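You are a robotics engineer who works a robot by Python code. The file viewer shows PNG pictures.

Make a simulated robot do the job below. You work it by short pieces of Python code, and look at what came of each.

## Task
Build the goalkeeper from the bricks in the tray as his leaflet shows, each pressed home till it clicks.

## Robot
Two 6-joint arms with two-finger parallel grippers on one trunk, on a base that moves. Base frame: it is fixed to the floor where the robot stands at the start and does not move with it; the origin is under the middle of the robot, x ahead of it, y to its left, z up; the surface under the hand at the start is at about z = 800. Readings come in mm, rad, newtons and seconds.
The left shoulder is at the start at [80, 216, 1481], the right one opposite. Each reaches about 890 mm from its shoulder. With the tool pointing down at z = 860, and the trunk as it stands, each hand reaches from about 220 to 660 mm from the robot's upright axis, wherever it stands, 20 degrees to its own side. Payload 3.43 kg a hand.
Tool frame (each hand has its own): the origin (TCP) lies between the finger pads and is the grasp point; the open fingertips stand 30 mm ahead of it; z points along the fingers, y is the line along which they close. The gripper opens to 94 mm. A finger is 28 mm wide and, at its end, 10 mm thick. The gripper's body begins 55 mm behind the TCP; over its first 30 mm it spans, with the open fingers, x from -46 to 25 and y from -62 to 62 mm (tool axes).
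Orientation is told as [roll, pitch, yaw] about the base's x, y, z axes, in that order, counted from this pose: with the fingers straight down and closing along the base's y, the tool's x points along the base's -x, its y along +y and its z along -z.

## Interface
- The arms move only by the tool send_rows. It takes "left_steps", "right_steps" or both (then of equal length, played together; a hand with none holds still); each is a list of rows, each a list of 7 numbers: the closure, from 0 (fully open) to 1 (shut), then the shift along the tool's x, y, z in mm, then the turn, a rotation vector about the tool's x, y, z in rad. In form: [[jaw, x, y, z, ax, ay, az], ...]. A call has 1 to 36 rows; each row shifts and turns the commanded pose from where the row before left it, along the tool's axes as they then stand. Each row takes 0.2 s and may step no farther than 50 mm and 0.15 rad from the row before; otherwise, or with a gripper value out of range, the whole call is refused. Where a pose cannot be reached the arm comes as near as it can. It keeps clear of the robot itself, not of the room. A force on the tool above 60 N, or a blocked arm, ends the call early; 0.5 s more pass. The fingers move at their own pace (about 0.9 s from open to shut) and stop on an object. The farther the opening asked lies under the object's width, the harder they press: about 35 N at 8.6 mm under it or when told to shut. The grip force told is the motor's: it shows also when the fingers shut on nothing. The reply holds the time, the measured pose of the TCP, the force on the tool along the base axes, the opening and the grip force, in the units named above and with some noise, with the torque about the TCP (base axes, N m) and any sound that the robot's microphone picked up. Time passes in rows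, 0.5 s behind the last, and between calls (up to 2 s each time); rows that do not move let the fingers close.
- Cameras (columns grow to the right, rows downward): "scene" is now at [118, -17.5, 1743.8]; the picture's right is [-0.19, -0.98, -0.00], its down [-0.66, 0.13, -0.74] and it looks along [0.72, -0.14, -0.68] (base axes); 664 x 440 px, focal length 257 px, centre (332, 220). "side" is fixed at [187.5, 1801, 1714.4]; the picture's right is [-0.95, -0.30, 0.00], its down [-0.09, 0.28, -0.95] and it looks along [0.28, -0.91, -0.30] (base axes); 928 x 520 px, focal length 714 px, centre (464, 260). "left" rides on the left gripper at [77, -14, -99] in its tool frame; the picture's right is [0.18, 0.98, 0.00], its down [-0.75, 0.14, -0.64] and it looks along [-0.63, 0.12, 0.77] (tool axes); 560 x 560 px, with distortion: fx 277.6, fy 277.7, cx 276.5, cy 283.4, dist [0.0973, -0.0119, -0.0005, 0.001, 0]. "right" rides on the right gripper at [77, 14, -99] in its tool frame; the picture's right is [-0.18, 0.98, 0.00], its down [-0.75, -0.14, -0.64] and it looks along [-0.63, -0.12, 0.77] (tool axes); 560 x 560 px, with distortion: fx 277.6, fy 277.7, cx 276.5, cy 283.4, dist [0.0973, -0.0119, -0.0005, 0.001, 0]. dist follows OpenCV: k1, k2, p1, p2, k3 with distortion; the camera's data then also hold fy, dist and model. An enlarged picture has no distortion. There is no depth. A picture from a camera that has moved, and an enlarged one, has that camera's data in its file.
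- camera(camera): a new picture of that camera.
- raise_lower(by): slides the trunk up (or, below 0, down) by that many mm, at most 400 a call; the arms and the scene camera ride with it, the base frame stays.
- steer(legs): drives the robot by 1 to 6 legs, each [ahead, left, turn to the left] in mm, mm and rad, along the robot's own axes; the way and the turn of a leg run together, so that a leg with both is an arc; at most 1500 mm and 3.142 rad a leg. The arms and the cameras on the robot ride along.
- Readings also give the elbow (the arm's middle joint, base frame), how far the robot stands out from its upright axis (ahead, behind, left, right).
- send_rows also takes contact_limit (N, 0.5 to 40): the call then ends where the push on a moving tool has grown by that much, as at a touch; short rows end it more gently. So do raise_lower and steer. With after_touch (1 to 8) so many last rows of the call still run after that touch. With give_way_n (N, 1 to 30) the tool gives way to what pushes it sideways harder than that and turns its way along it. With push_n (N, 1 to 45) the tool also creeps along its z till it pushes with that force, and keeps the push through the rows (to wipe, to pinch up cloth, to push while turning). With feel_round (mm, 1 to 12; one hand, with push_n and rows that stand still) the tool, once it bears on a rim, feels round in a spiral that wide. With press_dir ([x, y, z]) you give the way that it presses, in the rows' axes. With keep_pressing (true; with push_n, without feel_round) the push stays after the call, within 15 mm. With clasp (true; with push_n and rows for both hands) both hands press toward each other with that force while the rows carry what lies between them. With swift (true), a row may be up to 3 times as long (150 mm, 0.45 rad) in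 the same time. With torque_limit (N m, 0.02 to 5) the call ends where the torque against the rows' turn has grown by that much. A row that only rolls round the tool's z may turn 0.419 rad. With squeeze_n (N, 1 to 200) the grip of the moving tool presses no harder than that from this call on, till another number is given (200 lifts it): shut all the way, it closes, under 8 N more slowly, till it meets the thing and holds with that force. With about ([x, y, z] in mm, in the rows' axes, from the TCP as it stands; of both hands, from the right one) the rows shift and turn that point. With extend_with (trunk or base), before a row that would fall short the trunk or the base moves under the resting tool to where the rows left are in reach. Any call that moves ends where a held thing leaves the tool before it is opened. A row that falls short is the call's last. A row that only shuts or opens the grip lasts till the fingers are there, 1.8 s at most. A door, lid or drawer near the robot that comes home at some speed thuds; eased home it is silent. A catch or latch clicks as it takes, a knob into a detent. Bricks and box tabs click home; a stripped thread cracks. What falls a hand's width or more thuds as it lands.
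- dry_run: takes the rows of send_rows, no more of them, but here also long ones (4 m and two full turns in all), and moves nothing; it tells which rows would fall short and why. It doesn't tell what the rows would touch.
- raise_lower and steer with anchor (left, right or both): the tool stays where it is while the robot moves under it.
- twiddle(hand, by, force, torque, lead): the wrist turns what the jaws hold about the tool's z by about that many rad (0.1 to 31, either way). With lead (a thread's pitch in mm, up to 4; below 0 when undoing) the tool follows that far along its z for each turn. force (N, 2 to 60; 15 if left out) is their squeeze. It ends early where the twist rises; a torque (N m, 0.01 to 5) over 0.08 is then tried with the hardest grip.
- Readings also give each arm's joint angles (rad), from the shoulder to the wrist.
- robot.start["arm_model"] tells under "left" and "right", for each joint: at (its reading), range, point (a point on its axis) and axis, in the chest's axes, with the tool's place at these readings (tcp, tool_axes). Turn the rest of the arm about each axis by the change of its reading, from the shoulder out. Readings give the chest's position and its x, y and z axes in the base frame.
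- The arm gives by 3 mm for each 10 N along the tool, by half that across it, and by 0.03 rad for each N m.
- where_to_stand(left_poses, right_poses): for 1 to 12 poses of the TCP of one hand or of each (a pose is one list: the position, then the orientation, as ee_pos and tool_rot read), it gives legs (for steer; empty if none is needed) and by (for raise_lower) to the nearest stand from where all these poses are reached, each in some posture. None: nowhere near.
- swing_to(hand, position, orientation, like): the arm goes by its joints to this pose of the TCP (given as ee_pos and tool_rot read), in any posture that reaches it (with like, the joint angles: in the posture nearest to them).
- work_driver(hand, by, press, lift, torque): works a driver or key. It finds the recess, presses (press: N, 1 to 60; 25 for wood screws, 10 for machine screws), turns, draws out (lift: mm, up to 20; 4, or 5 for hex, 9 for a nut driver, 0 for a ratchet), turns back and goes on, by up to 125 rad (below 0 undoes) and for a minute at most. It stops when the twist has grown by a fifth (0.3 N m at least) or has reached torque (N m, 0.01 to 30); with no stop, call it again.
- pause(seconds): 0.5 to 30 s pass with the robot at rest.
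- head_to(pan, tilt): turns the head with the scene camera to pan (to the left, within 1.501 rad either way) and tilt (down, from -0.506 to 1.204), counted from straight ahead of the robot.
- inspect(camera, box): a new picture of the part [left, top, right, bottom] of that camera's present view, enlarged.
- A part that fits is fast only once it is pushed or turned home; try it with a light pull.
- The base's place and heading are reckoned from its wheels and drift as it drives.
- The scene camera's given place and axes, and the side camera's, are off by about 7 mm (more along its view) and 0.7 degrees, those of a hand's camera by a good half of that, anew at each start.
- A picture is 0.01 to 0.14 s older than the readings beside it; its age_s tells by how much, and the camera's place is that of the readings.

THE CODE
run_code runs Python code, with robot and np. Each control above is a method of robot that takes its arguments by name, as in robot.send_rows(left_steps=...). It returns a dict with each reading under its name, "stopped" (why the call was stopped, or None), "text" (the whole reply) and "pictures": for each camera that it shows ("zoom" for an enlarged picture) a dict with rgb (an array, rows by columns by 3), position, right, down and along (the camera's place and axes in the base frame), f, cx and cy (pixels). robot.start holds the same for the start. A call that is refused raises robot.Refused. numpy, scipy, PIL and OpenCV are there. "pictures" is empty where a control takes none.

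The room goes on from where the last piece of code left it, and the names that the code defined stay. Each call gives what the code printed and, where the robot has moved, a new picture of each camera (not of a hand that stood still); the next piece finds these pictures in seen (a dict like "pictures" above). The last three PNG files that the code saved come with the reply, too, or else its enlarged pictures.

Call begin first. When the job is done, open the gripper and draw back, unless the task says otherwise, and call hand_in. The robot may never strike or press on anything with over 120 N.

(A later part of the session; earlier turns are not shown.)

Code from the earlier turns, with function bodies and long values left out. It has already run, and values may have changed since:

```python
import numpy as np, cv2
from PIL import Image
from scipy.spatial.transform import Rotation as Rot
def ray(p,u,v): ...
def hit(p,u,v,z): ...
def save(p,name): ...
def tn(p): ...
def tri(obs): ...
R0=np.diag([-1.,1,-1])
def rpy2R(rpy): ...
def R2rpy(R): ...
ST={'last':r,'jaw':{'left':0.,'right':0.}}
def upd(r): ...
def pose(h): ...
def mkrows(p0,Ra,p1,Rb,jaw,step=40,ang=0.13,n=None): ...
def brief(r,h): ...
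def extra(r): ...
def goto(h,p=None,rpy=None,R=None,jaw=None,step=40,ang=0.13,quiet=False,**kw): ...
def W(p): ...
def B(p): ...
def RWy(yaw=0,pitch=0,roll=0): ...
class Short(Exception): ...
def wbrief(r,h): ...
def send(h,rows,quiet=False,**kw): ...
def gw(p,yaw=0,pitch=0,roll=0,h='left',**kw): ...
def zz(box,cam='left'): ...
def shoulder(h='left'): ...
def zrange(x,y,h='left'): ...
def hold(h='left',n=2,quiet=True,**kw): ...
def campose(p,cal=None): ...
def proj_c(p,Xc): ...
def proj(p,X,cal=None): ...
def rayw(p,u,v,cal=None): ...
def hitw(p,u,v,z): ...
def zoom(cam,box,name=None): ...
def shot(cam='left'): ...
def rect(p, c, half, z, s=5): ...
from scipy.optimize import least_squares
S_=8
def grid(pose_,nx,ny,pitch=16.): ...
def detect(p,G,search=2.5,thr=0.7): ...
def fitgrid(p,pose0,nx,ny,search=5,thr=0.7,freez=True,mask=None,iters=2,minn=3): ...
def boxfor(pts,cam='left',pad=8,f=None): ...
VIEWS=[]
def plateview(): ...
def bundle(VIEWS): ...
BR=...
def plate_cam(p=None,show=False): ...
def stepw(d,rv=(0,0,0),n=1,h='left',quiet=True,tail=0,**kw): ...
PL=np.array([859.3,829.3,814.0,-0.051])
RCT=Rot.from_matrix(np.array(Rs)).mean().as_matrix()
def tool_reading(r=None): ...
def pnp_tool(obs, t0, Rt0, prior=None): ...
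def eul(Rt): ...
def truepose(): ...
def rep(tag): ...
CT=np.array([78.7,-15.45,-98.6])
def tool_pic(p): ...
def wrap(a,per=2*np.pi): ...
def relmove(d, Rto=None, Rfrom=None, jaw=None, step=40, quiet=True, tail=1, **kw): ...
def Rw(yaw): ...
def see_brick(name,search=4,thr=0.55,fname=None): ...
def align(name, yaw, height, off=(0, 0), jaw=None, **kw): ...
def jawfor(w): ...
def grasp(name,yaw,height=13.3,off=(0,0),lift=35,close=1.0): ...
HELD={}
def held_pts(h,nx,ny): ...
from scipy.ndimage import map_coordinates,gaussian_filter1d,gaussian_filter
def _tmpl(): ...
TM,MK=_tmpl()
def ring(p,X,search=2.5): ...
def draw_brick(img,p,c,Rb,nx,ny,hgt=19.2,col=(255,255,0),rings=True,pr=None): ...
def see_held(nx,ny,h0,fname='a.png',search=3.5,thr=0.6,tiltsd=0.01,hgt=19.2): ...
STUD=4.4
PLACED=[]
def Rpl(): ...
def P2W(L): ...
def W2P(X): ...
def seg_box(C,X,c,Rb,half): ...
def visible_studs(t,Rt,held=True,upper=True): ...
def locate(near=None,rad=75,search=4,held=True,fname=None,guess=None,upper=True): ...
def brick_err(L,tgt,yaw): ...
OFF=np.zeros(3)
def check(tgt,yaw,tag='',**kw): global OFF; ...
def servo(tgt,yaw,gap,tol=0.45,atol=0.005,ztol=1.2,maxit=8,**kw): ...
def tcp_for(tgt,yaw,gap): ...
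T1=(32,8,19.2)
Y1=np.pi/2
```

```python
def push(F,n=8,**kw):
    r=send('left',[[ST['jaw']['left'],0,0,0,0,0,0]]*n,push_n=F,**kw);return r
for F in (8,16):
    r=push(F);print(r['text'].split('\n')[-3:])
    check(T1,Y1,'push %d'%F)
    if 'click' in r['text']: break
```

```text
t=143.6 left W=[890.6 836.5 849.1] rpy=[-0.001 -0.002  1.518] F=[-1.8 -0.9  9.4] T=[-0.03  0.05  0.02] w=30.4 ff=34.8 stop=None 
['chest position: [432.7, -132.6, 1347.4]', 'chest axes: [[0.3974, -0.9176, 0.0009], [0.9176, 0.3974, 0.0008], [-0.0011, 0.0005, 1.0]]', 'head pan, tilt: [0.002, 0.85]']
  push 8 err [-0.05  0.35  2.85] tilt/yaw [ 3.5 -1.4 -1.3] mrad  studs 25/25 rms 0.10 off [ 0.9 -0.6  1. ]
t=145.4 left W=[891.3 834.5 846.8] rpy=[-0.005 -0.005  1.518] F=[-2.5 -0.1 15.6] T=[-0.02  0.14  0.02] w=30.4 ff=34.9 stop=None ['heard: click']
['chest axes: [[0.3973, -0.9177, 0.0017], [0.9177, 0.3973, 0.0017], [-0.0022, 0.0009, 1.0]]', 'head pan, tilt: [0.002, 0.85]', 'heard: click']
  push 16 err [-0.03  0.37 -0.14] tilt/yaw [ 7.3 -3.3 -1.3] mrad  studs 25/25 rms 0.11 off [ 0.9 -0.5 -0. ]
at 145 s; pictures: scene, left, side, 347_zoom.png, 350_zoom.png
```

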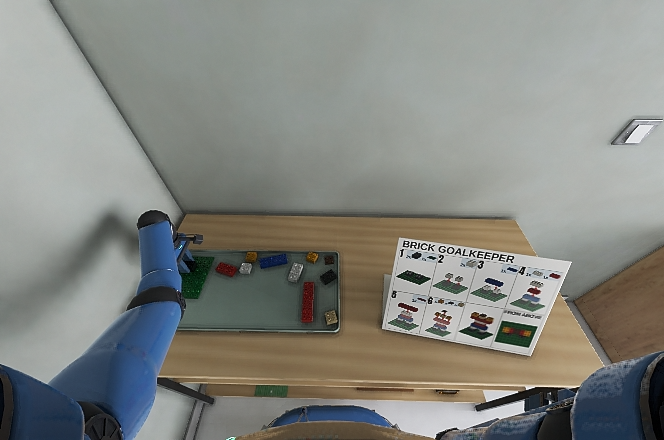

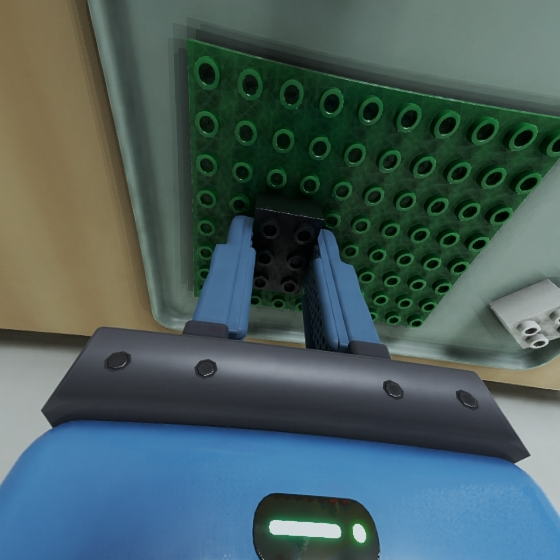

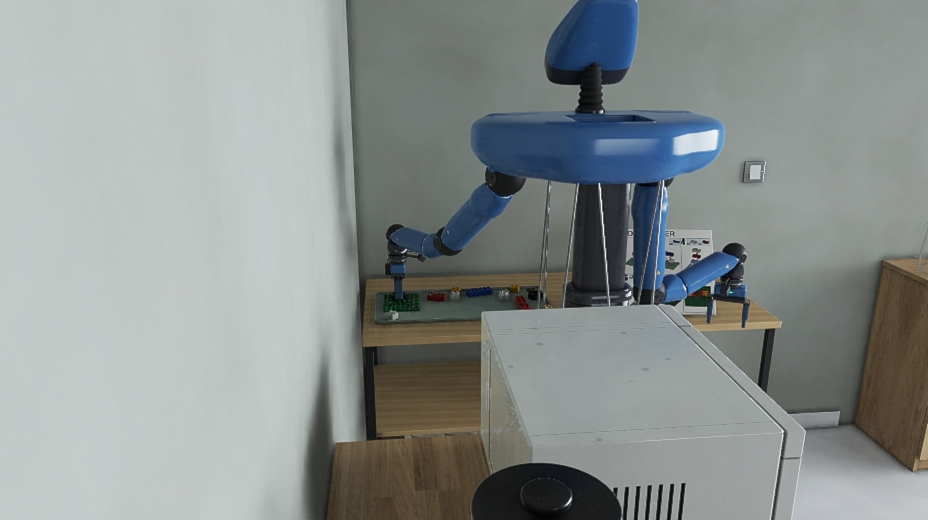

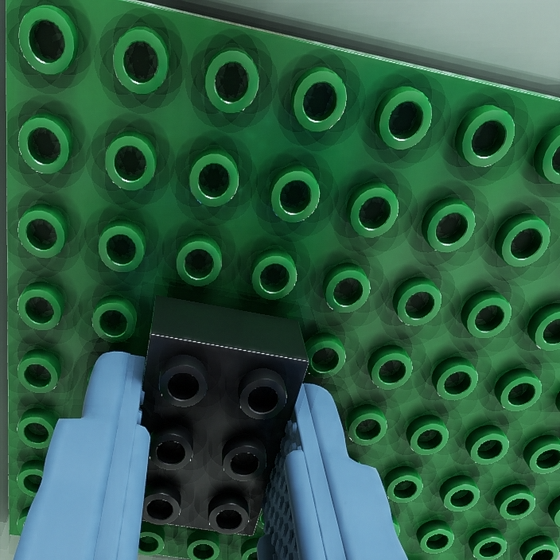

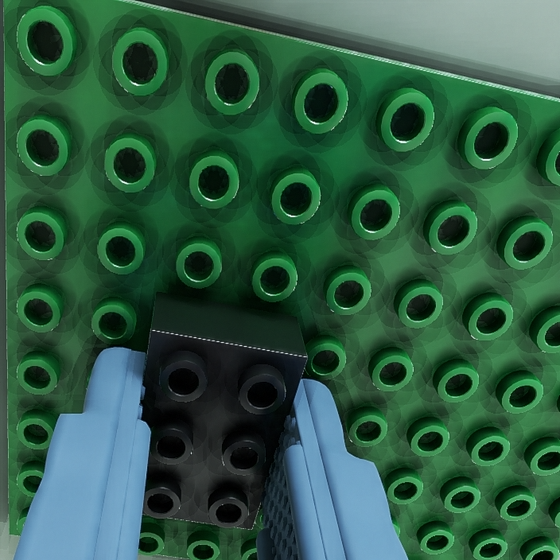

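```python
def release(tgt,nx,ny,up=35,w=42):
    r=hold(n=3,quiet=False);F=W(r['left_ft_force'])
    if F[2]>5:
        r=relmove([0,0,0.3*(F[2]-3)*0.8],tail=3,quiet=False)
    r=send('left',[[jawfor(w),0,0,0,0,0,0]],quiet=True);hold(n=2,quiet=False)
    PLACED.append((*tgt,nx,ny,HELD['hgt']));HELD.clear()
    relmove([0,0,up],step=8,quiet=False,tail=2)
def verify(k=-1,fname='a.png'):
    lx,ly,z,nx,ny,hg=PLACED[k];L=locate(near=P2W([lx,ly,0]),held=False,guess=OFF,upper=False,rad=85)
    f=shot();G=P2W(grid([lx,ly,z,0],nx,ny))
    Ga=G-L['off'];p=zoom('left',boxfor(np.vstack([Ga+[10,10,0],Ga-[10,10,0],Ga+[10,-10,-26],Ga+[-10,10,-26],Ga+[10,10,-26],Ga+[-10,-10,-26]]),pad=6,f=f))
    D=detect(p,Ga,3,0.7);kk=[d[0] for d in D];uv=np.array([d[1] for d in D])
    C=L['t']+L['Rt']@CT;Rc=L['Rt']@RCT;pr=lambda X:proj_c(p,(X-C)@Rc)
    c=P2W([lx,ly,z])
    def res(q): return np.r_[((pr(c+q[:3]+(G[kk]-c)@Rot.from_rotvec(q[3:]).as_matrix().T)-uv)/0.3).ravel(),q[3:5]/0.03]
    o=least_squares(res,np.zeros(6),loss='soft_l1',f_scale=2,x_scale=[1,1,1,.02,.02,.02])
    print('seat offset',o.x[:3].round(2),'tilt mrad',(o.x[3:]*1000).round(1),len(D),'studs; plate off',L['off'].round(1))
    img=np.ascontiguousarray(p['rgb']).copy();draw_brick(img,p,c,Rpl(),nx,ny,hg,(0,255,255),True,pr)
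    Image.fromarray(np.hstack([img,p['rgb']])).save(fname)
release(T1,2,3)
verify()
gw([850,760,905],yaw=1.0,quiet=True)
gw([860,520,900],yaw=0,quiet=True)
gw([860,370,890],yaw=-0.5,quiet=True);hold()
ps,t,Rt,p=see_brick('blackB')
rb=zoom('left',[100,60,420,380],'b.png')
Image.fromarray(rect(rb,(860,345),(70,60),815,5)).save('c.png')
```

```text
t=146.1 left W=[891.3 834.5 846.8] rpy=[-0.005 -0.005  1.518] F=[-1.8 -0.6 15.3] T=[0.02 0.11 0.03] w=30.4 ff=35.1 stop=None 
t=147.0 left W=[891.4 834.6 846.8] rpy=[-0.003 -0.005  1.518] F=[-1.9 -1.6 10.1] T=[0.02 0.18 0.05] w=30.4 ff=35.4 stop=None 
t=148.8 left W=[891.5 837.7 845.8] rpy=[-0.003 -0.004  1.52 ] F=[-0.1 -0.2 -0.3] T=[0.03 0.01 0.02] w=42.3 ff=0.1 stop=None 
t=150.3 left W=[891.1 836.5 874.6] rpy=[-0.003 -0.004  1.52 ] F=[-0.5  0.6 -0.1] T=[-0.01  0.03  0.01] w=42.3 ff=0.0 stop=None 
seat offset [ 0.    0.12 -0.08] tilt mrad [ 3.8  0.4 -1.4] 6 studs; plate off [ 0.9 -1.6  0.3]
blackB seen [844.758 342.177 826.547  -0.967] 5 0.18 tool [861.2 370.2 891.8] [-0.004 -0.005 -0.5  ]
at 156 s; pictures: scene, left, side, a.png, b.png, c.png
```

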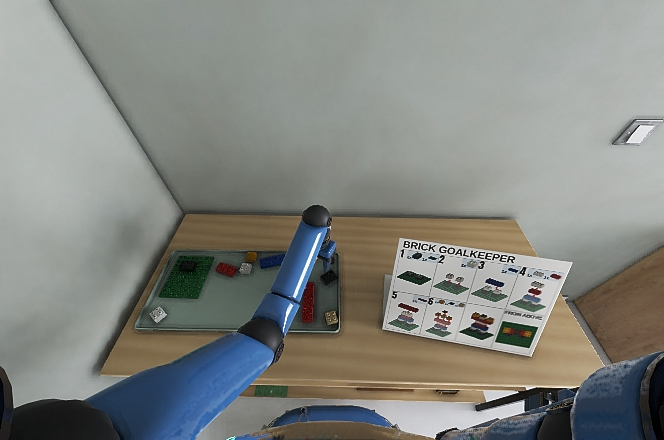

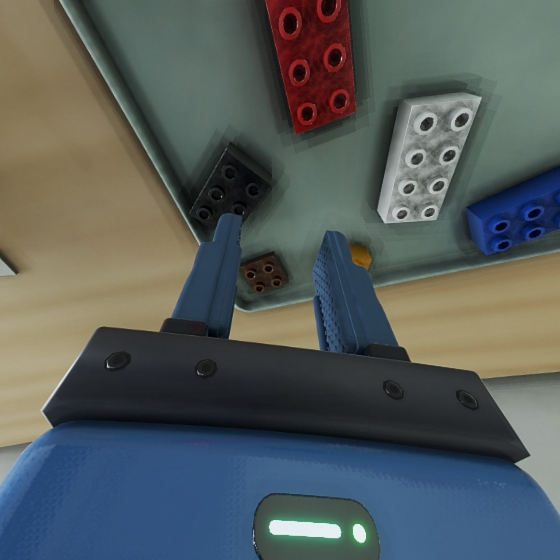

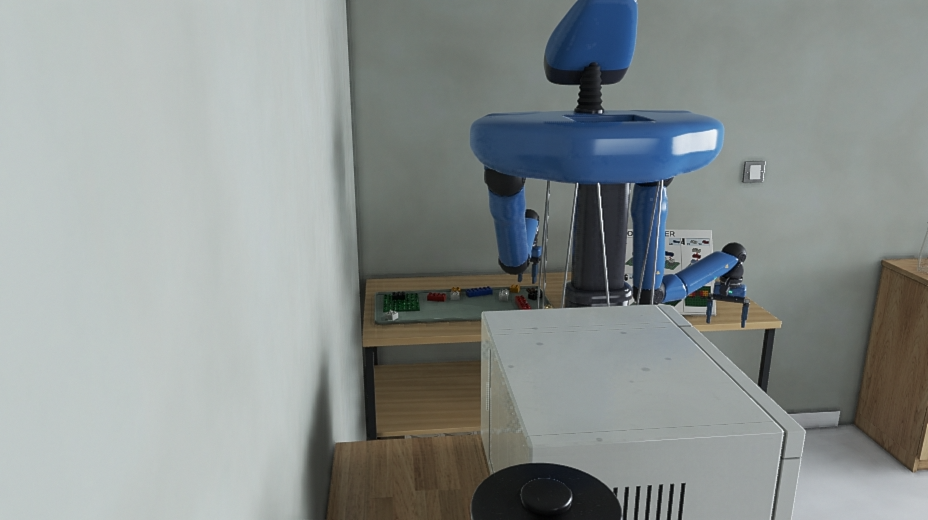

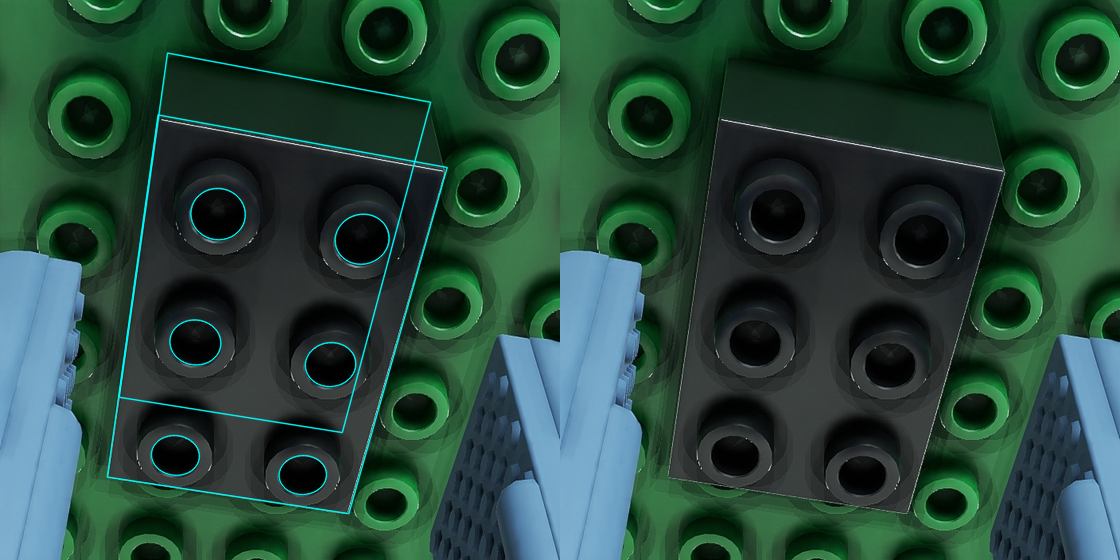

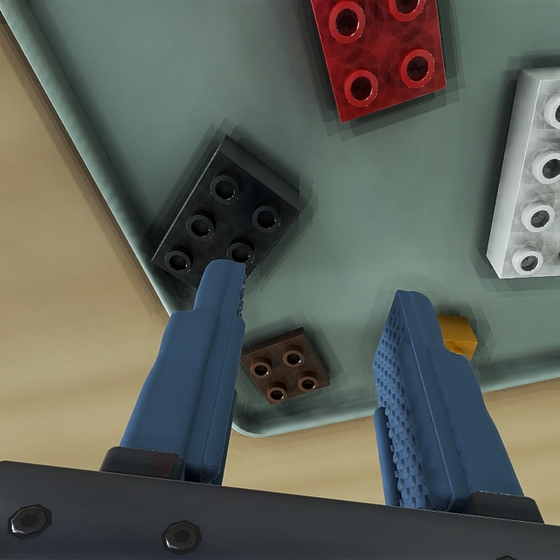

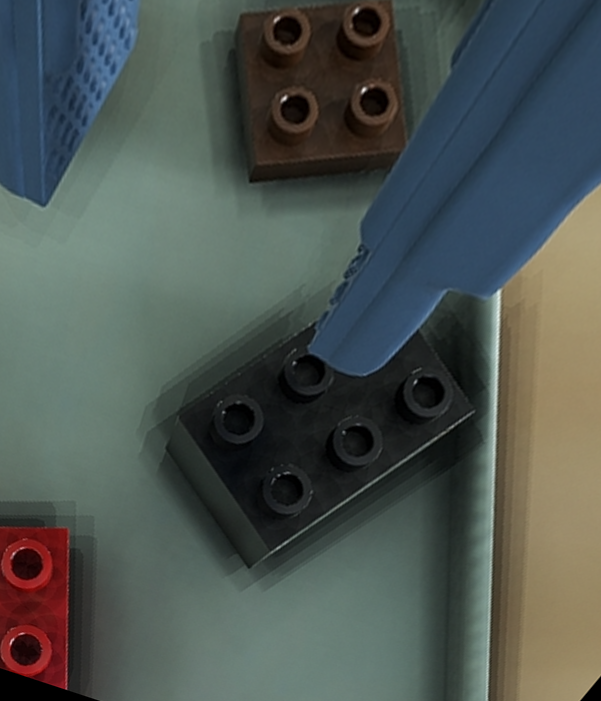

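```python
gw([843,345,880],yaw=-0.967,jaw=jawfor(41),quiet=True);hold()
align('blackB',-0.967,32,off=(-3,0))
align('blackB',-0.967,28,off=(-3,0))
zoom('left',[190,160,380,350],'b.png')
grasp('blackB',-0.967,off=(-3,0),lift=45)
h=see_held(3,2,[3,0.6,-14,0,0,0])
```

```text
blackB seen [844.408 341.337 827.097  -0.966] 6 0.17 tool [842.9 344.4 880. ] [ 0.002 -0.002 -0.966]
  move [ -0.2  -0.6 -20.8] yaw -0.966
blackB seen [843.433 341.365 826.078  -0.967] 6 0.37 tool [843.2 344.  857.7] [-0.006  0.006 -0.967]
  move [-1.4 -0.2 -3.1] yaw -0.967
blackB seen [844.83  341.766 825.821  -0.968] 6 0.34 tool [843.  344.4 854.7] [ 0.001  0.002 -0.966]
t=160.4 left W=[841.8 344.3 839.9] rpy=[ 0.002  0.002 -0.966] F=[-0.1 -0.2  0.5] T=[ 0.   -0.04 -0.03] w=41.4 ff=0.1 stop=None 
t=161.2 left W=[842.  344.1 839.6] rpy=[ 0.002  0.002 -0.966] F=[ 0.2  0.1 -1.1] T=[-0.02 -0.01 -0.01] w=30.6 ff=35.3 stop=None 
t=161.7 left W=[841.9 344.1 839.6] rpy=[ 0.002  0.002 -0.966] F=[-0.5  0.2 -0.3] T=[ 0.   -0.02  0.03] w=30.6 ff=35.3 stop=None 
t=162.9 left W=[841.  344.  886.3] rpy=[ 0.002  0.002 -0.966] F=[-0.8  0.  -0.6] T=[0.04 0.04 0.01] w=30.6 ff=35.0 stop=None 
held [  2.825   0.603 -13.488   0.001  -0.006  -0.001] 6 of 6 rms 0.14 score [0.95 0.95 0.86 0.91 0.96 0.97]
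at 163 s; pictures: scene, left, side, b.png, a.png
```

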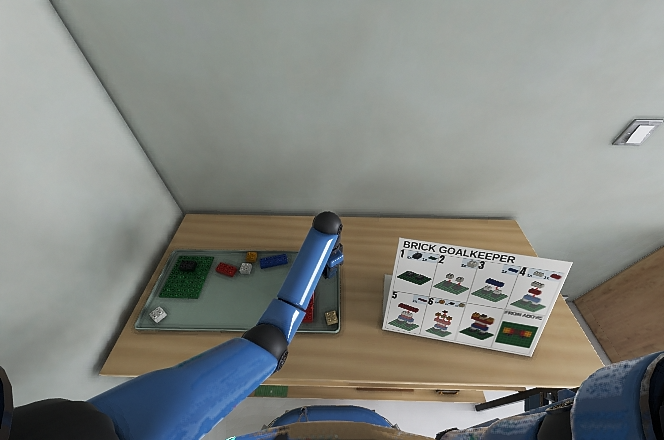

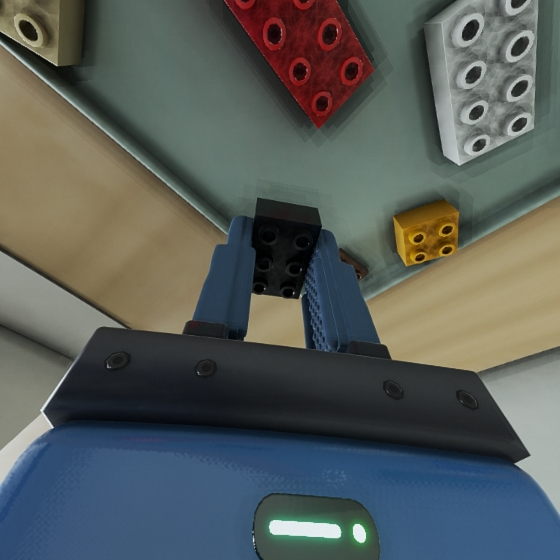

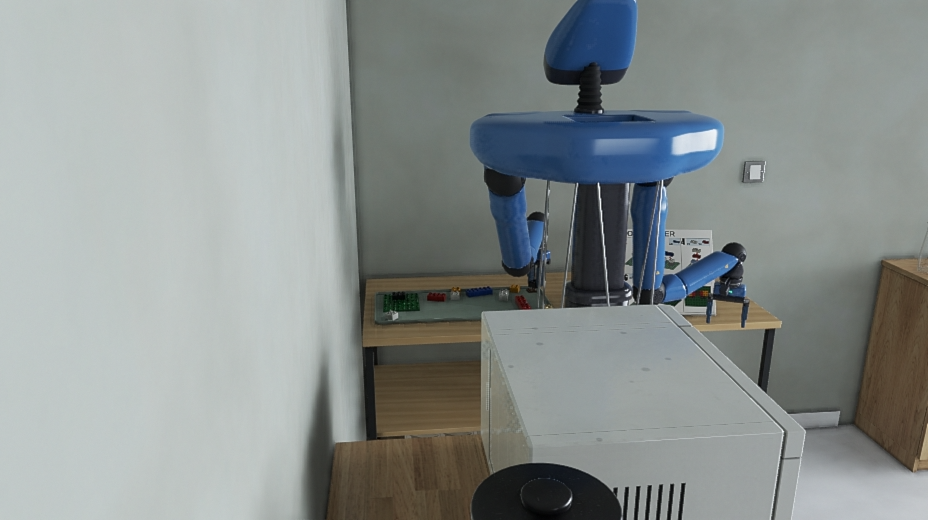

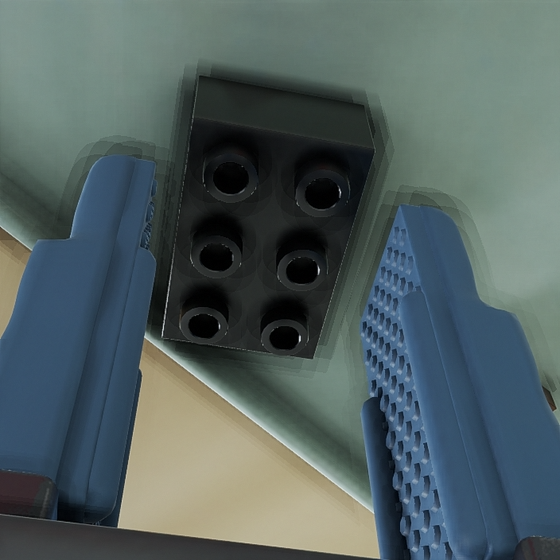

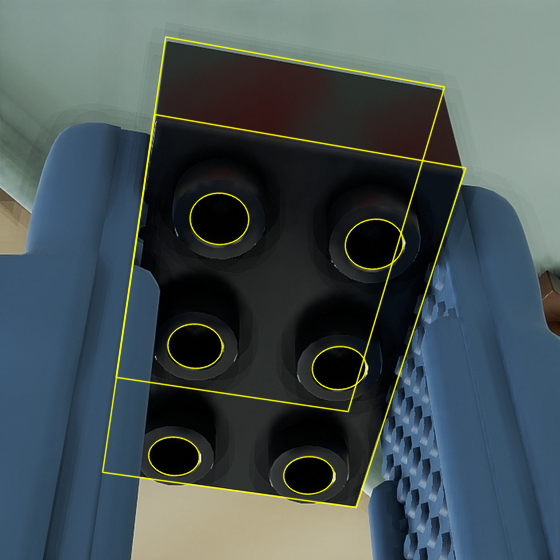

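```python
def approach(tgt,yaw,gap0=16,**kw):
    gw(tcp_for(tgt,yaw,gap0),yaw=PL[3]+yaw,step=25,quiet=True);hold()
    see_held(HELD['nx'],HELD['ny'],HELD['h'],fname=None,hgt=HELD['hgt'],search=2)
    servo(tgt,yaw,7,tol=1.0,atol=0.008,**kw)
    return servo(tgt,yaw,1.5,tol=0.4,ztol=0.8,atol=0.0075,**kw)
def seat(tgt,yaw,forces,**kw):
    r=push(7,n=7)
    e,rv,bot,L=check(tgt,yaw,'lead-in',**kw)
    if 'click' in r['text']: return True
    if e[2]>3.7 or np.hypot(*e[:2])>1.3: print('NOT in the lead-in');return False
    for F in forces:
        r=push(F);e,rv,bot,L=check(tgt,yaw,'push %d'%F,**kw)
        if 'click' in r['text']: return True
    print('NO click');return False
def release(tgt,nx,ny,up=35,w=42):
    r=hold(n=3);F=W(r['left_ft_force'])
    for i in range(3):
        if F[2]<4.5: break
        r=relmove([0,0,0.35*(F[2]-2)],tail=3);F=W(r['left_ft_force'])
    print('  before opening',wbrief(r,'left'))
    r=send('left',[[jawfor(w),0,0,0,0,0,0]],quiet=True);hold(n=2,quiet=False)
    PLACED.append((*tgt,nx,ny,HELD['hgt']));HELD.clear()
    relmove([0,0,up],step=8,quiet=False,tail=2)
T2=(-32,8,19.2)
gw([850,560,895],yaw=0.1,quiet=True)
gw([835,780,900],yaw=PL[3]+Y1,quiet=True)
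e,rv=approach(T2,Y1)
if np.hypot(*e[:2])<0.7 and seat(T2,Y1,(16,22)):
    release(T2,2,3);verify()
```

```text
held [  2.882   0.677 -13.674   0.002  -0.008  -0.001] 6 of 6 rms 0.1 score [0.96 0.93 0.86 0.84 0.91 0.95]
  servo err [ 0.96 -2.48 21.68] tilt/yaw [12.1  3.   1.7] mrad  studs 28/28 rms 0.15 off [ 1.3 -2.1  0.6]
  servo err [ 0.24 -0.75 11.81] tilt/yaw [3.6 2.5 1.9] mrad  studs 28/28 rms 0.14 off [ 0.6 -2.9 -0.5]
  servo err [ 0.24 -0.75 11.82] tilt/yaw [3.7 2.6 1.9] mrad  studs 28/28 rms 0.14 off [ 0.6 -2.9 -0.5]
  servo err [-0.58  0.09  5.46] tilt/yaw [3.2 2.6 1.7] mrad  studs 27/27 rms 0.13 off [-0.8 -1.8 -0.8]
  servo err [ 0.57 -0.85  6.27] tilt/yaw [3.6 2.9 1.6] mrad  studs 27/27 rms 0.14 off [-0.3 -1.4  0.1]
  servo err [-0.41  0.82  5.58] tilt/yaw [3.2 2.5 1.9] mrad  studs 27/27 rms 0.13 off [-0.1 -0.5 -0.6]
  servo err [-0.11 -0.22  6.34] tilt/yaw [3.3 2.4 1.6] mrad  studs 28/28 rms 0.12 off [1.7 0.2 0.6]
t=174.8 left W=[828.2 837.1 848.6] rpy=[-0.003  0.004  1.524] F=[-1.5 -0.1  8.3] T=[-0.03  0.06  0.  ] w=30.6 ff=34.7 stop=None 
  lead-in err [-0.08  0.24  2.98] tilt/yaw [5.1 2.1 0.4] mrad  studs 28/28 rms 0.13 off [ 1.1 -2.1  1.1]
t=176.6 left W=[827.9 838.4 846.8] rpy=[-0.007  0.002  1.521] F=[-2.3 -1.8 15.5] T=[0.06 0.11 0.01] w=30.6 ff=34.8 stop=None ['heard: click']
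  push 16 err [-0.04  0.27 -0.02] tilt/yaw [ 5.3 -3.8 -2.1] mrad  studs 27/27 rms 0.13 off [ 1.3 -2.1  0.2]
  before opening t=179.1 left W=[828.  838.4 846.8] rpy=[-0.004  0.005  1.52 ] F=[-1.2  1.1  3.6] T=[0.07 0.04 0.01] w=30.6 ff=34.7 stop=None
t=180.8 left W=[828.2 838.4 846.5] rpy=[-0.004  0.005  1.52 ] F=[-0.5  0.6  0.1] T=[-0.01 -0.01 -0.02] w=42.4 ff=0.1 stop=None 
t=182.4 left W=[827.6 838.1 878.7] rpy=[-0.004  0.005  1.52 ] F=[-0.5 -0.4 -1.1] T=[-0.01 -0.02  0.03] w=42.4 ff=0.1 stop=None 
seat offset [-0.09  0.13  0.01] tilt mrad [ 3.3 -3.  -1.9] 6 studs; plate off [-0.8 -0.7  0.7]
at 182 s; pictures: scene, left, side, a.png
```

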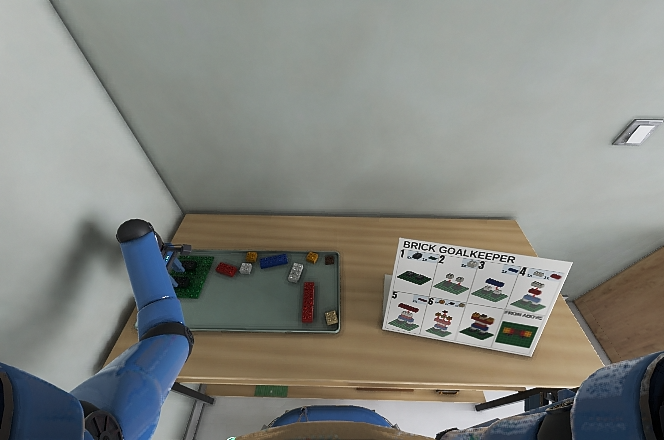

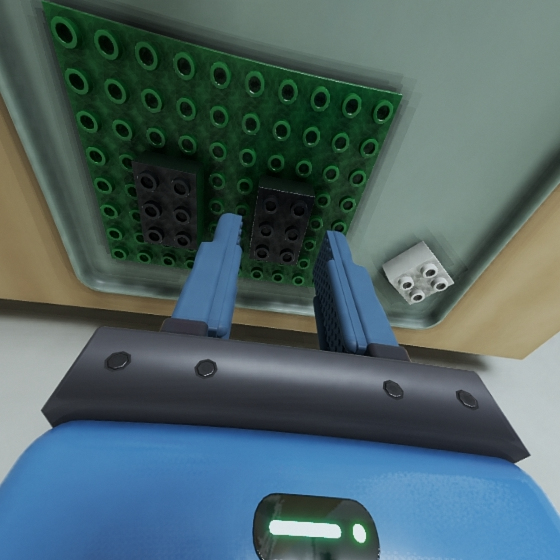

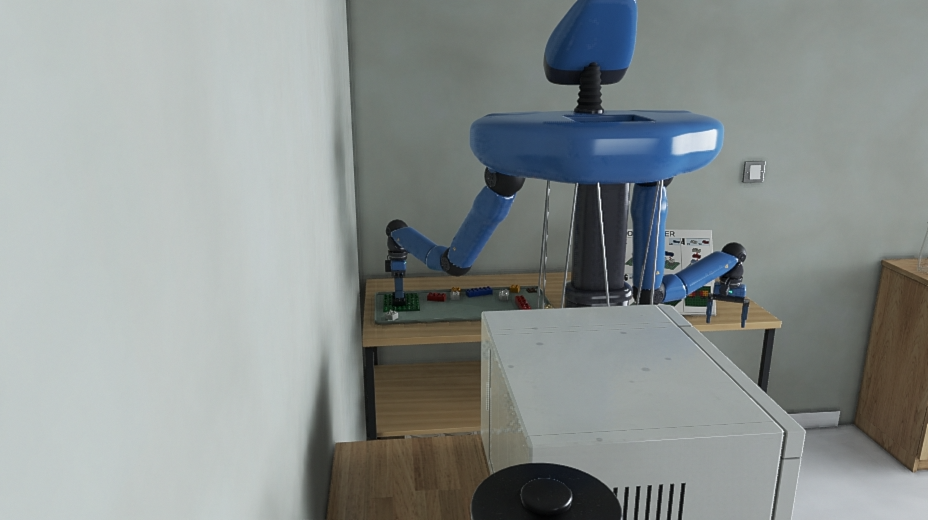

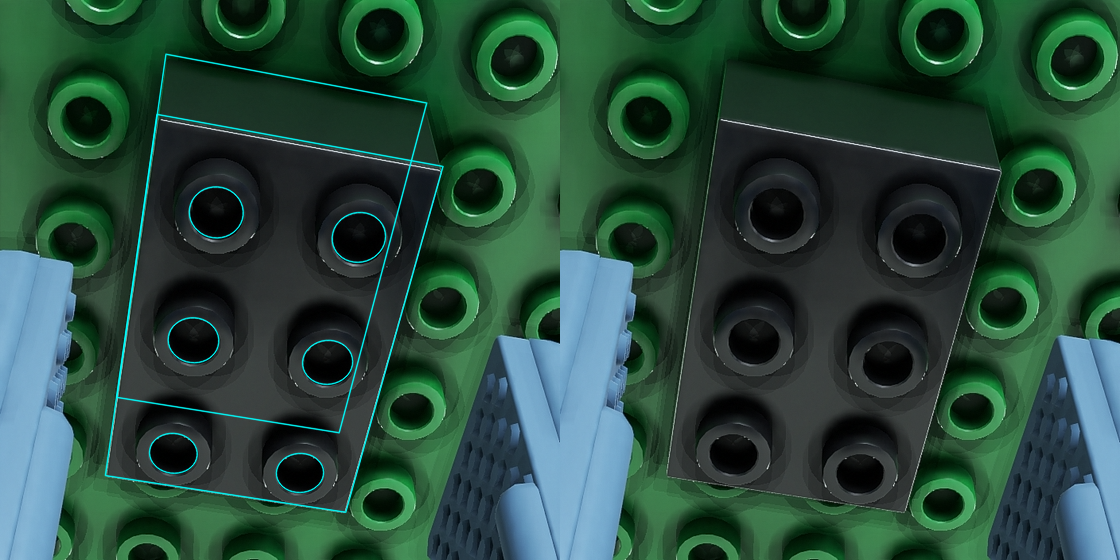

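```python
f=shot()
print([hitw(f,u,v,827).round(1) for u,v in [(408,286),(429,270),(439,286),(418,298)]])
gw([760,850,890],yaw=0.75,jaw=jawfor(44),quiet=True);hold()
f=shot()
c=np.mean([hitw(seen['left'],u,v,827) for u,v in [(408,286),(429,270),(439,286),(418,298)]],0);BR['whiteB'][:2]=c[:2]
Image.fromarray(rect(f,(760,880),(110,110),800,3)).save('b.png')
gw([c[0],c[1]-10,880],yaw=0.75,quiet=True);hold()
f=shot();Image.fromarray(rect(f,c,(40,40),827,6)).save('a.png');print(c)
```

```text
[array([733.8, 872. , 827. ]), array([726.6, 857.1, 827. ]), array([713.7, 869.2, 827. ]), array([722.3, 881.8, 827. ])]
[724.105 870.019 827.   ]
at 186 s; pictures: scene, left, side, b.png, a.png
```

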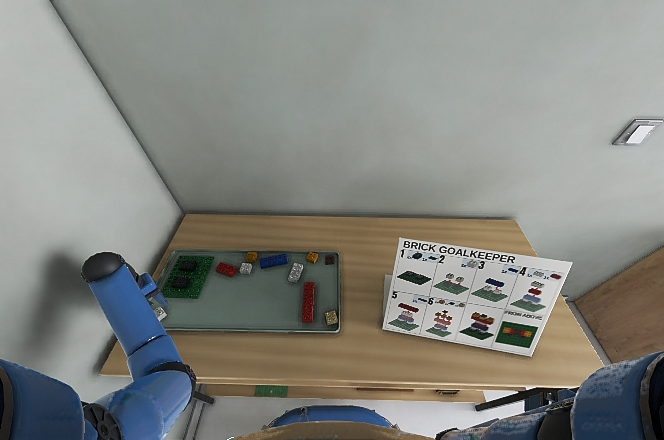

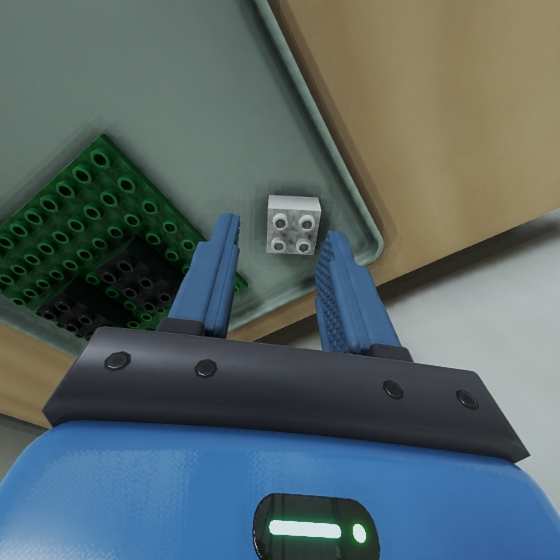

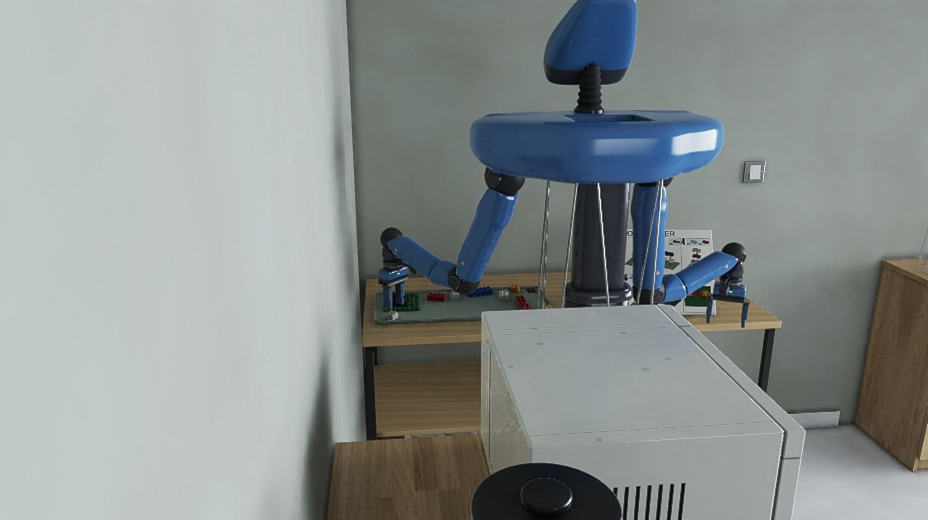

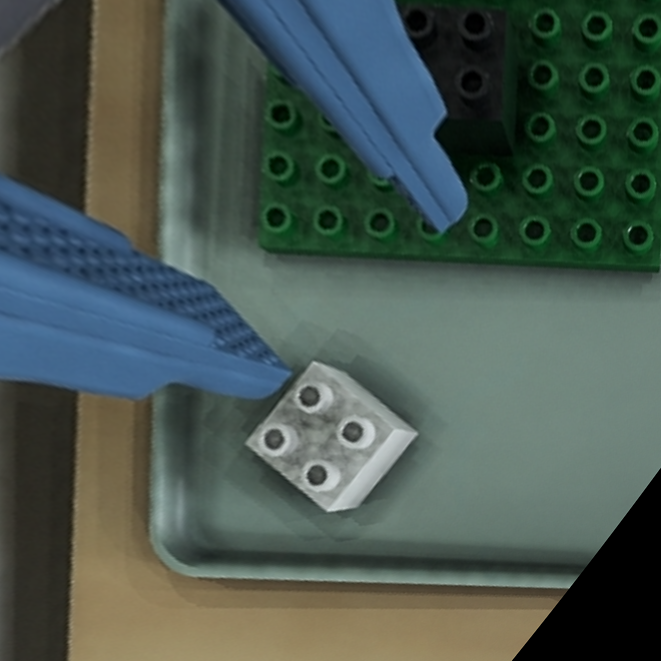

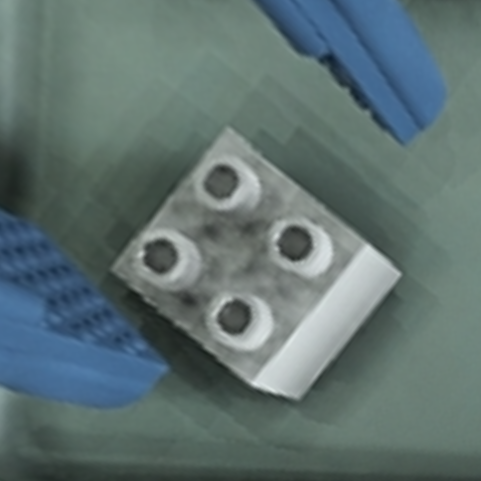

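```python
BR['whiteB'][:4]=[722.5,872,827.2,0.886]
def pick(name,yaw,opening=42,off=(0,0),height=13.3,lift=45,hgt=19.2,nxy=None):
    b=BR[name]
    send('left',[[jawfor(opening),0,0,0,0,0,0]],quiet=True)
    align(name,yaw,30 if hgt>10 else 38,off=off)
    grasp(name,yaw,height=height,off=off,lift=lift)
    nx,ny=nxy or (b[4],b[5])
    return see_held(nx,ny,[-off[0],0.6,-height-0.3,0,0,0],hgt=hgt,fname='b.png')
pick('whiteB',0.886,lift=60)
T3=(32,16,38.4)
gw([800,840,915],yaw=PL[3]+Y1,quiet=True)
gw(tcp_for(T3,Y1,35),yaw=PL[3]+Y1,quiet=True)
e,rv=approach(T3,Y1)
if np.hypot(*e[:2])<0.7 and seat(T3,Y1,(12,16,22)):
    release(T3,2,2);verify()
```

```text
whiteB seen [722.479 871.655 825.941   0.878] 4 0.15 tool [725.5 859.8 878.3] [ 0.002 -0.003  0.744]
  move [ -3.   11.8 -21.8] yaw 0.878
whiteB seen [723.018 872.131 826.544   0.88 ] 4 0.29 tool [722.5 873.3 858. ] [-0.001  0.003  0.884]
t=190.3 left W=[722.5 870.4 840.5] rpy=[0.    0.005 0.874] F=[ 0.1  0.1 -0.5] T=[ 0.03 -0.    0.  ] w=42.5 ff=0.1 stop=None 
t=191.5 left W=[722.8 870.3 840.8] rpy=[0.003 0.002 0.875] F=[-0.9 -0.3 -0.3] T=[-0.01  0.02  0.04] w=30.4 ff=34.9 stop=None 
t=192.0 left W=[722.8 870.4 840.8] rpy=[0.003 0.002 0.875] F=[ 0.1  0.3 -0.7] T=[0.03 0.04 0.  ] w=30.4 ff=34.5 stop=None 
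t=193.4 left W=[722.6 871.6 900.5] rpy=[0.003 0.002 0.875] F=[ 0.  -0.4  0.6] T=[-0.01 -0.02 -0.01] w=30.4 ff=35.1 stop=None 
held [  1.426   0.664 -15.264  -0.005  -0.023  -0.001] 4 of 4 rms 0.35 score [0.79 0.8  0.77 0.82]
held [  1.114   0.777 -14.903   0.001  -0.011  -0.003] 4 of 4 rms 0.2 score [0.77 0.76 0.77 0.78]
  servo err [-1.56 -2.81 19.93] tilt/yaw [14.6  2.5 -2. ] mrad  studs 27/27 rms 0.22 off [ 0.7 -1.7  0.1]
  servo err [-0.1   0.02 11.65] tilt/yaw [ 3.9  2.5 -2. ] mrad  studs 28/28 rms 0.20 off [ 0.6 -1.  -0.2]
  servo err [-0.11  0.02 11.65] tilt/yaw [ 3.9  2.5 -2. ] mrad  studs 28/28 rms 0.20 off [ 0.6 -1.  -0.2]
  servo err [-0.22 -0.2   6.15] tilt/yaw [ 4.2  2.1 -1.8] mrad  studs 28/28 rms 0.19 off [ 0.9 -1.4 -0.5]
t=199.9 left W=[893.7 843.9 869.9] rpy=[0.001 0.006 1.521] F=[-0.9 -0.7  6.2] T=[ 0.03 -0.06  0.03] w=30.4 ff=34.9 stop=None 
  lead-in err [-0.12 -0.25  3.36] tilt/yaw [ 7.2 -2.  -2.3] mrad  studs 27/27 rms 0.18 off [ 0.3 -1.1  0.6]
t=201.7 left W=[893.6 844.  869.9] rpy=[-0.004  0.005  1.524] F=[ 0.3 -0.8 13.3] T=[0.1  0.11 0.01] w=30.4 ff=35.5 stop=None 
  push 12 err [-0.11 -0.24  3.3 ] tilt/yaw [ 5.9 -4.7 -1.4] mrad  studs 27/27 rms 0.19 off [ 0.9 -1.6  0.2]
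t=203.5 left W=[893.6 844.  869.8] rpy=[-0.004  0.001  1.523] F=[-1.6 -1.5 15.6] T=[ 0.18  0.15 -0.02] w=30.4 ff=34.9 stop=None 
  push 16 err [-0.08 -0.22  3.24] tilt/yaw [ 9.5 -4.5 -0.8] mrad  studs 28/28 rms 0.19 off [-0.  -2.7 -0.5]
t=205.5 left W=[893.7 843.9 869.7] rpy=[-0.005 -0.001  1.525] F=[-1.5 -2.7 20.4] T=[0.23 0.22 0.03] w=30.4 ff=34.8 stop=None 
  push 22 err [-0.04 -0.15  3.2 ] tilt/yaw [12.4 -4.5  0.2] mrad  studs 27/27 rms 0.18 off [-0.7 -1.1  1.2]
NO click
at 206 s; pictures: scene, left, side, b.png
```

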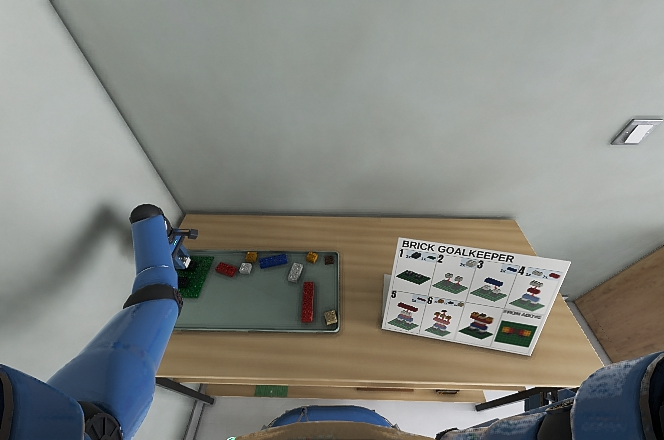

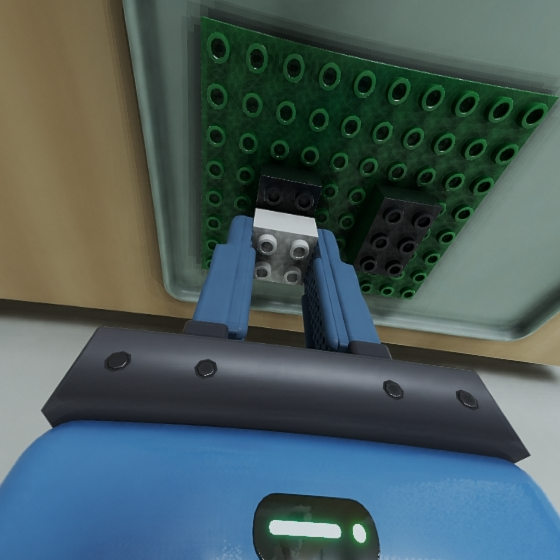

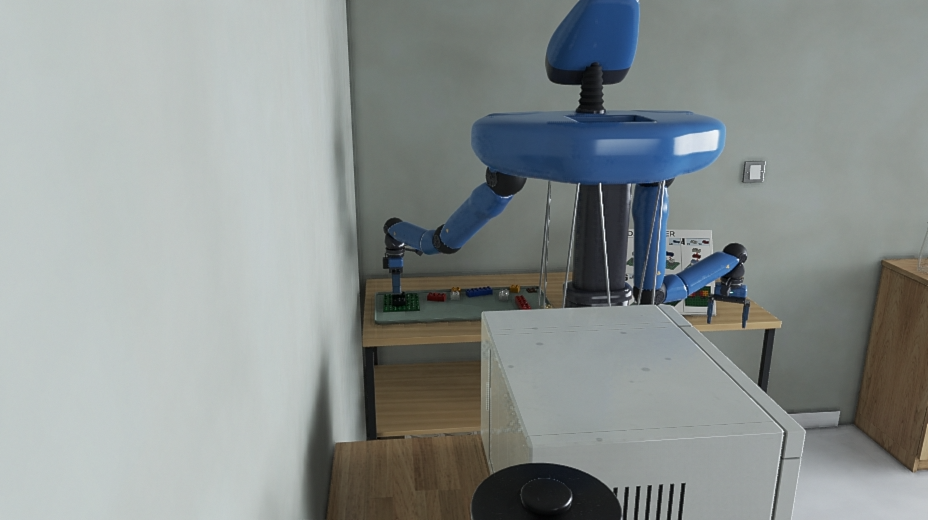

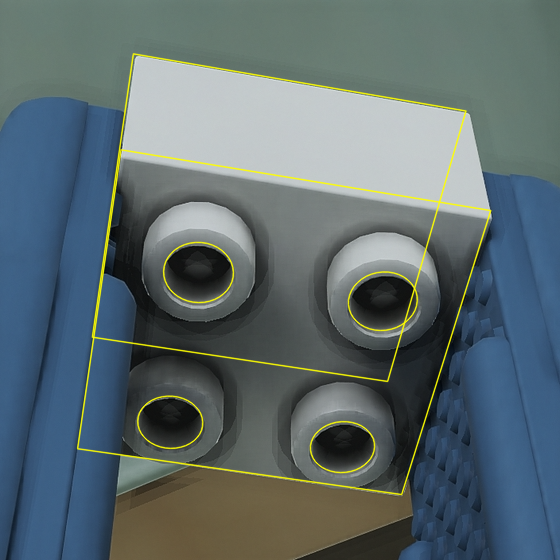

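```python
zs=zoom('side',[380,280,420,315],'c.png')
relmove([0,0,16],step=4,tail=2,quiet=False)
def edge_model(nx,ny,hgt):
    a,b=nx*8-.15,ny*8-.15;zt=-STUD+0.1;zb=-STUD-hgt+0.1;Pn=[];Tn=[];kind=[]
    def seg(p0,p1,k,sp=1.0):
        p0=np.array(p0,float);p1=np.array(p1,float);n=int(np.linalg.norm(p1-p0)/sp)
        for s_ in np.linspace(0,1,n+2)[1:-1]: Pn.append(p0+(p1-p0)*s_);Tn.append((p1-p0)/np.linalg.norm(p1-p0));kind.append(k)
    seg([-a,-b,zt],[-a,b,zt],'top');seg([a,-b,zt],[a,b,zt],'top');seg([-a,b,zt],[a,b,zt],'side');seg([-a,-b,zt],[a,-b,zt],'side')
    seg([-a,-b,zb],[-a,b,zb],'bot');seg([-a,b,zt],[-a,b,zb],'vert');seg([-a,-b,zt],[-a,-b,zb],'vert')
    for L in grid([0,0,0,0],nx,ny):
        for th in np.arange(24)*np.pi/12:
            Pn.append(L+[RIN*np.cos(th),RIN*np.sin(th),0]);Tn.append(np.array([-np.sin(th),np.cos(th),0]));kind.append('in')
            if np.cos(th)>0.1: Pn.append(L+[ROUT*np.cos(th),ROUT*np.sin(th),0]);Tn.append(np.array([-np.sin(th),np.cos(th),0]));kind.append('out')
    return np.array(Pn),np.array(Tn),np.array(kind)
RIN,ROUT=2.9,4.68
def edge_fit(p,h0,nx,ny,hgt,tiltsd=0.01,ranges=(1.0,0.5,0.35),verbose=False,fingers=True):
    t,Rt=tool_pic(p);Ru=Rt@R0;C=t+Rt@CT;Pn,Tn,kind=edge_model(nx,ny,hgt);h=np.array(h0,float)
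    im=np.log(gaussian_filter(np.asarray(p['rgb'],np.float32),(0.9,0.9,0))+20);H,Wd=im.shape[:2]
    X=lambda q,Pm:t+(Pm@Rot.from_rotvec(q[3:]).as_matrix().T+q[:3])@Ru.T
    w=ST['last']['left_gripper_width']
    for rg in ranges:
        Xw=X(h,Pn);uv=proj(p,Xw);tg=proj(p,X(h,Pn+0.1*Tn))-uv;sc=p['f']/np.linalg.norm(Xw-C,axis=1)
        nr=np.c_[-tg[:,1],tg[:,0]];nr/=np.linalg.norm(nr,axis=1)[:,None]
        ok=(uv>12).all(1)&(uv<min(H,Wd)-12).all(1)
        if fingers:
            for sg in(-1,1):
                ok&=~seg_box(C,Xw,t+Ru@[0,0.6+sg*(w/2+7),14],Ru,np.array([14.5,7.8,45]))
                ok&=~seg_box(C,Xw,t+Ru@[0,0.6+sg*(w/2+5),24],Ru,np.array([15,8,33]))
            ok&=~seg_box(C,Xw,t+Ru@[10,0,75],Ru,np.array([37,64,22]))
        Rb=Ru@Rot.from_rotvec(h[3:]).as_matrix()
        for Lc in grid([0,0,0,0],nx,ny):
            hid=seg_box(C,Xw,X(h,Lc[None]-[0,0,STUD/2])[0],Rb,np.array([5,5,STUD/2+.3]));ok&=~(hid&np.isin(kind,['top','side']))
        ss=np.linspace(-1,1,41);off=ss[None,:]*(rg*sc*np.where(np.isin(kind,['in','out']),min(1,0.7/rg),1))[:,None]
        pts=uv[:,None,:]+off[...,None]*nr[:,None,:]
        smp=lambda q:np.stack([map_coordinates(im[...,c],[q[...,1],q[...,0]],order=1,mode='nearest') for c in range(3)],-1)
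        g=np.linalg.norm(smp(pts+0.7*nr[:,None,:])-smp(pts-0.7*nr[:,None,:]),axis=-1)
        j=g.argmax(1);gm=g.max(1);ok&=(j>0)&(j<40)&(gm>0.05)
        obs=pts[np.arange(len(j)),j];wt=np.sqrt(np.minimum(gm,0.25)/0.25)
        def res(q): return np.r_[(((proj(p,X(q,Pn[ok]))-obs[ok])*nr[ok]).sum(1)*wt[ok])/1.0,q[3:5]/tiltsd]
        o=least_squares(res,h,loss='cauchy',f_scale=1.2,x_scale=[1,1,1,.02,.02,.02]);h=o.x
    rs=((proj(p,X(h,Pn[ok]))-obs[ok])*nr[ok]).sum(1)
    if verbose: print({k:(int((kind[ok]==k).sum()),round(float(np.median(np.abs(rs[kind[ok]==k]))),2)) for k in set(kind[ok])})
    return h,float(np.median(np.abs(rs))),obs[ok]
def see_held(nx,ny,h0,fname='a.png',search=3.5,thr=0.6,tiltsd=0.01,hgt=19.2):
    h=np.array(h0,float);f=shot();t,Rt=tool_pic(f);Ru=Rt@R0
    G=held_pts(h,nx,ny);Gw=t+G@Ru.T
    Cn=np.array([[sx*(nx*8+2),sy*(ny*8+2),z] for sx in(-1,1) for sy in(-1,1) for z in(0,-STUD-hgt)])+h[:3]
    p=zoom('left',boxfor(t+Cn@Ru.T,pad=5,f=f))
    t,Rt=tool_pic(p);Ru=Rt@R0
    for it in range(2):
        D=detect(p,t+held_pts(h,nx,ny)@Ru.T,search if it==0 else 1.2,thr)
        if len(D)<3: save(p,'a.png');raise RuntimeError('held brick not seen %d'%len(D))
        k=[d[0] for d in D];uv=np.array([d[1] for d in D])
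        def res(q): return np.r_[((proj(p,t+held_pts(q,nx,ny)[k]@Ru.T)-uv)/0.6).ravel(),q[3:5]/tiltsd]
        o=least_squares(res,h,loss='soft_l1',f_scale=2,x_scale=[1,1,1,.02,.02,.02]);h=o.x
    h1=h.copy();h,md,obs=edge_fit(p,h,nx,ny,hgt,tiltsd=0.02,verbose=False)
    print('held rings',h1.round(3),len(D),'edges',h.round(3),'med px',round(md,2))
    if fname:
        img=np.ascontiguousarray(p['rgb']).copy();draw_brick(img,p,t+Ru@h[:3],Ru@Rot.from_rotvec(h[3:]).as_matrix(),nx,ny,hgt)
        im2=np.ascontiguousarray(p['rgb']).copy()
        for u in obs: im2[int(round(u[1])),int(round(u[0]))]=(255,0,0)
        Image.fromarray(np.hstack([img,im2])).save(fname)
    HELD.update(h=h,nx=nx,ny=ny,hgt=hgt,p=p);return h
see_held(2,2,HELD['h'])
edge_fit(HELD['p'],HELD['h'],2,2,19.2,verbose=True)
check(T3,Y1,'lifted',fname='b.png');
```

```text
t=206.8 left W=[892.4 843.6 873.2] rpy=[-0.003  0.008  1.526] F=[-0.2 -0.8 -0.8] T=[-0.02 -0.01 -0.03] w=30.4 ff=35.1 stop=None 
held rings [  1.125   0.787 -14.891   0.001  -0.01   -0.002] 4 edges [  1.853   0.707 -15.04    0.01    0.009   0.006] med px 0.76
{np.str_('top'): (35, 0.31), np.str_('vert'): (12, 0.82), np.str_('bot'): (31, 0.19), np.str_('in'): (82, 1.09), np.str_('out'): (38, 1.78)}
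  lifted err [-0.22  0.74 -0.24] tilt/yaw [-12.3   7.8   8.7] mrad  studs 23/28 rms 0.23 off [-0.2 -0.2 -7.5]
at 207 s; pictures: scene, left, side, c.png, a.png, b.png
```

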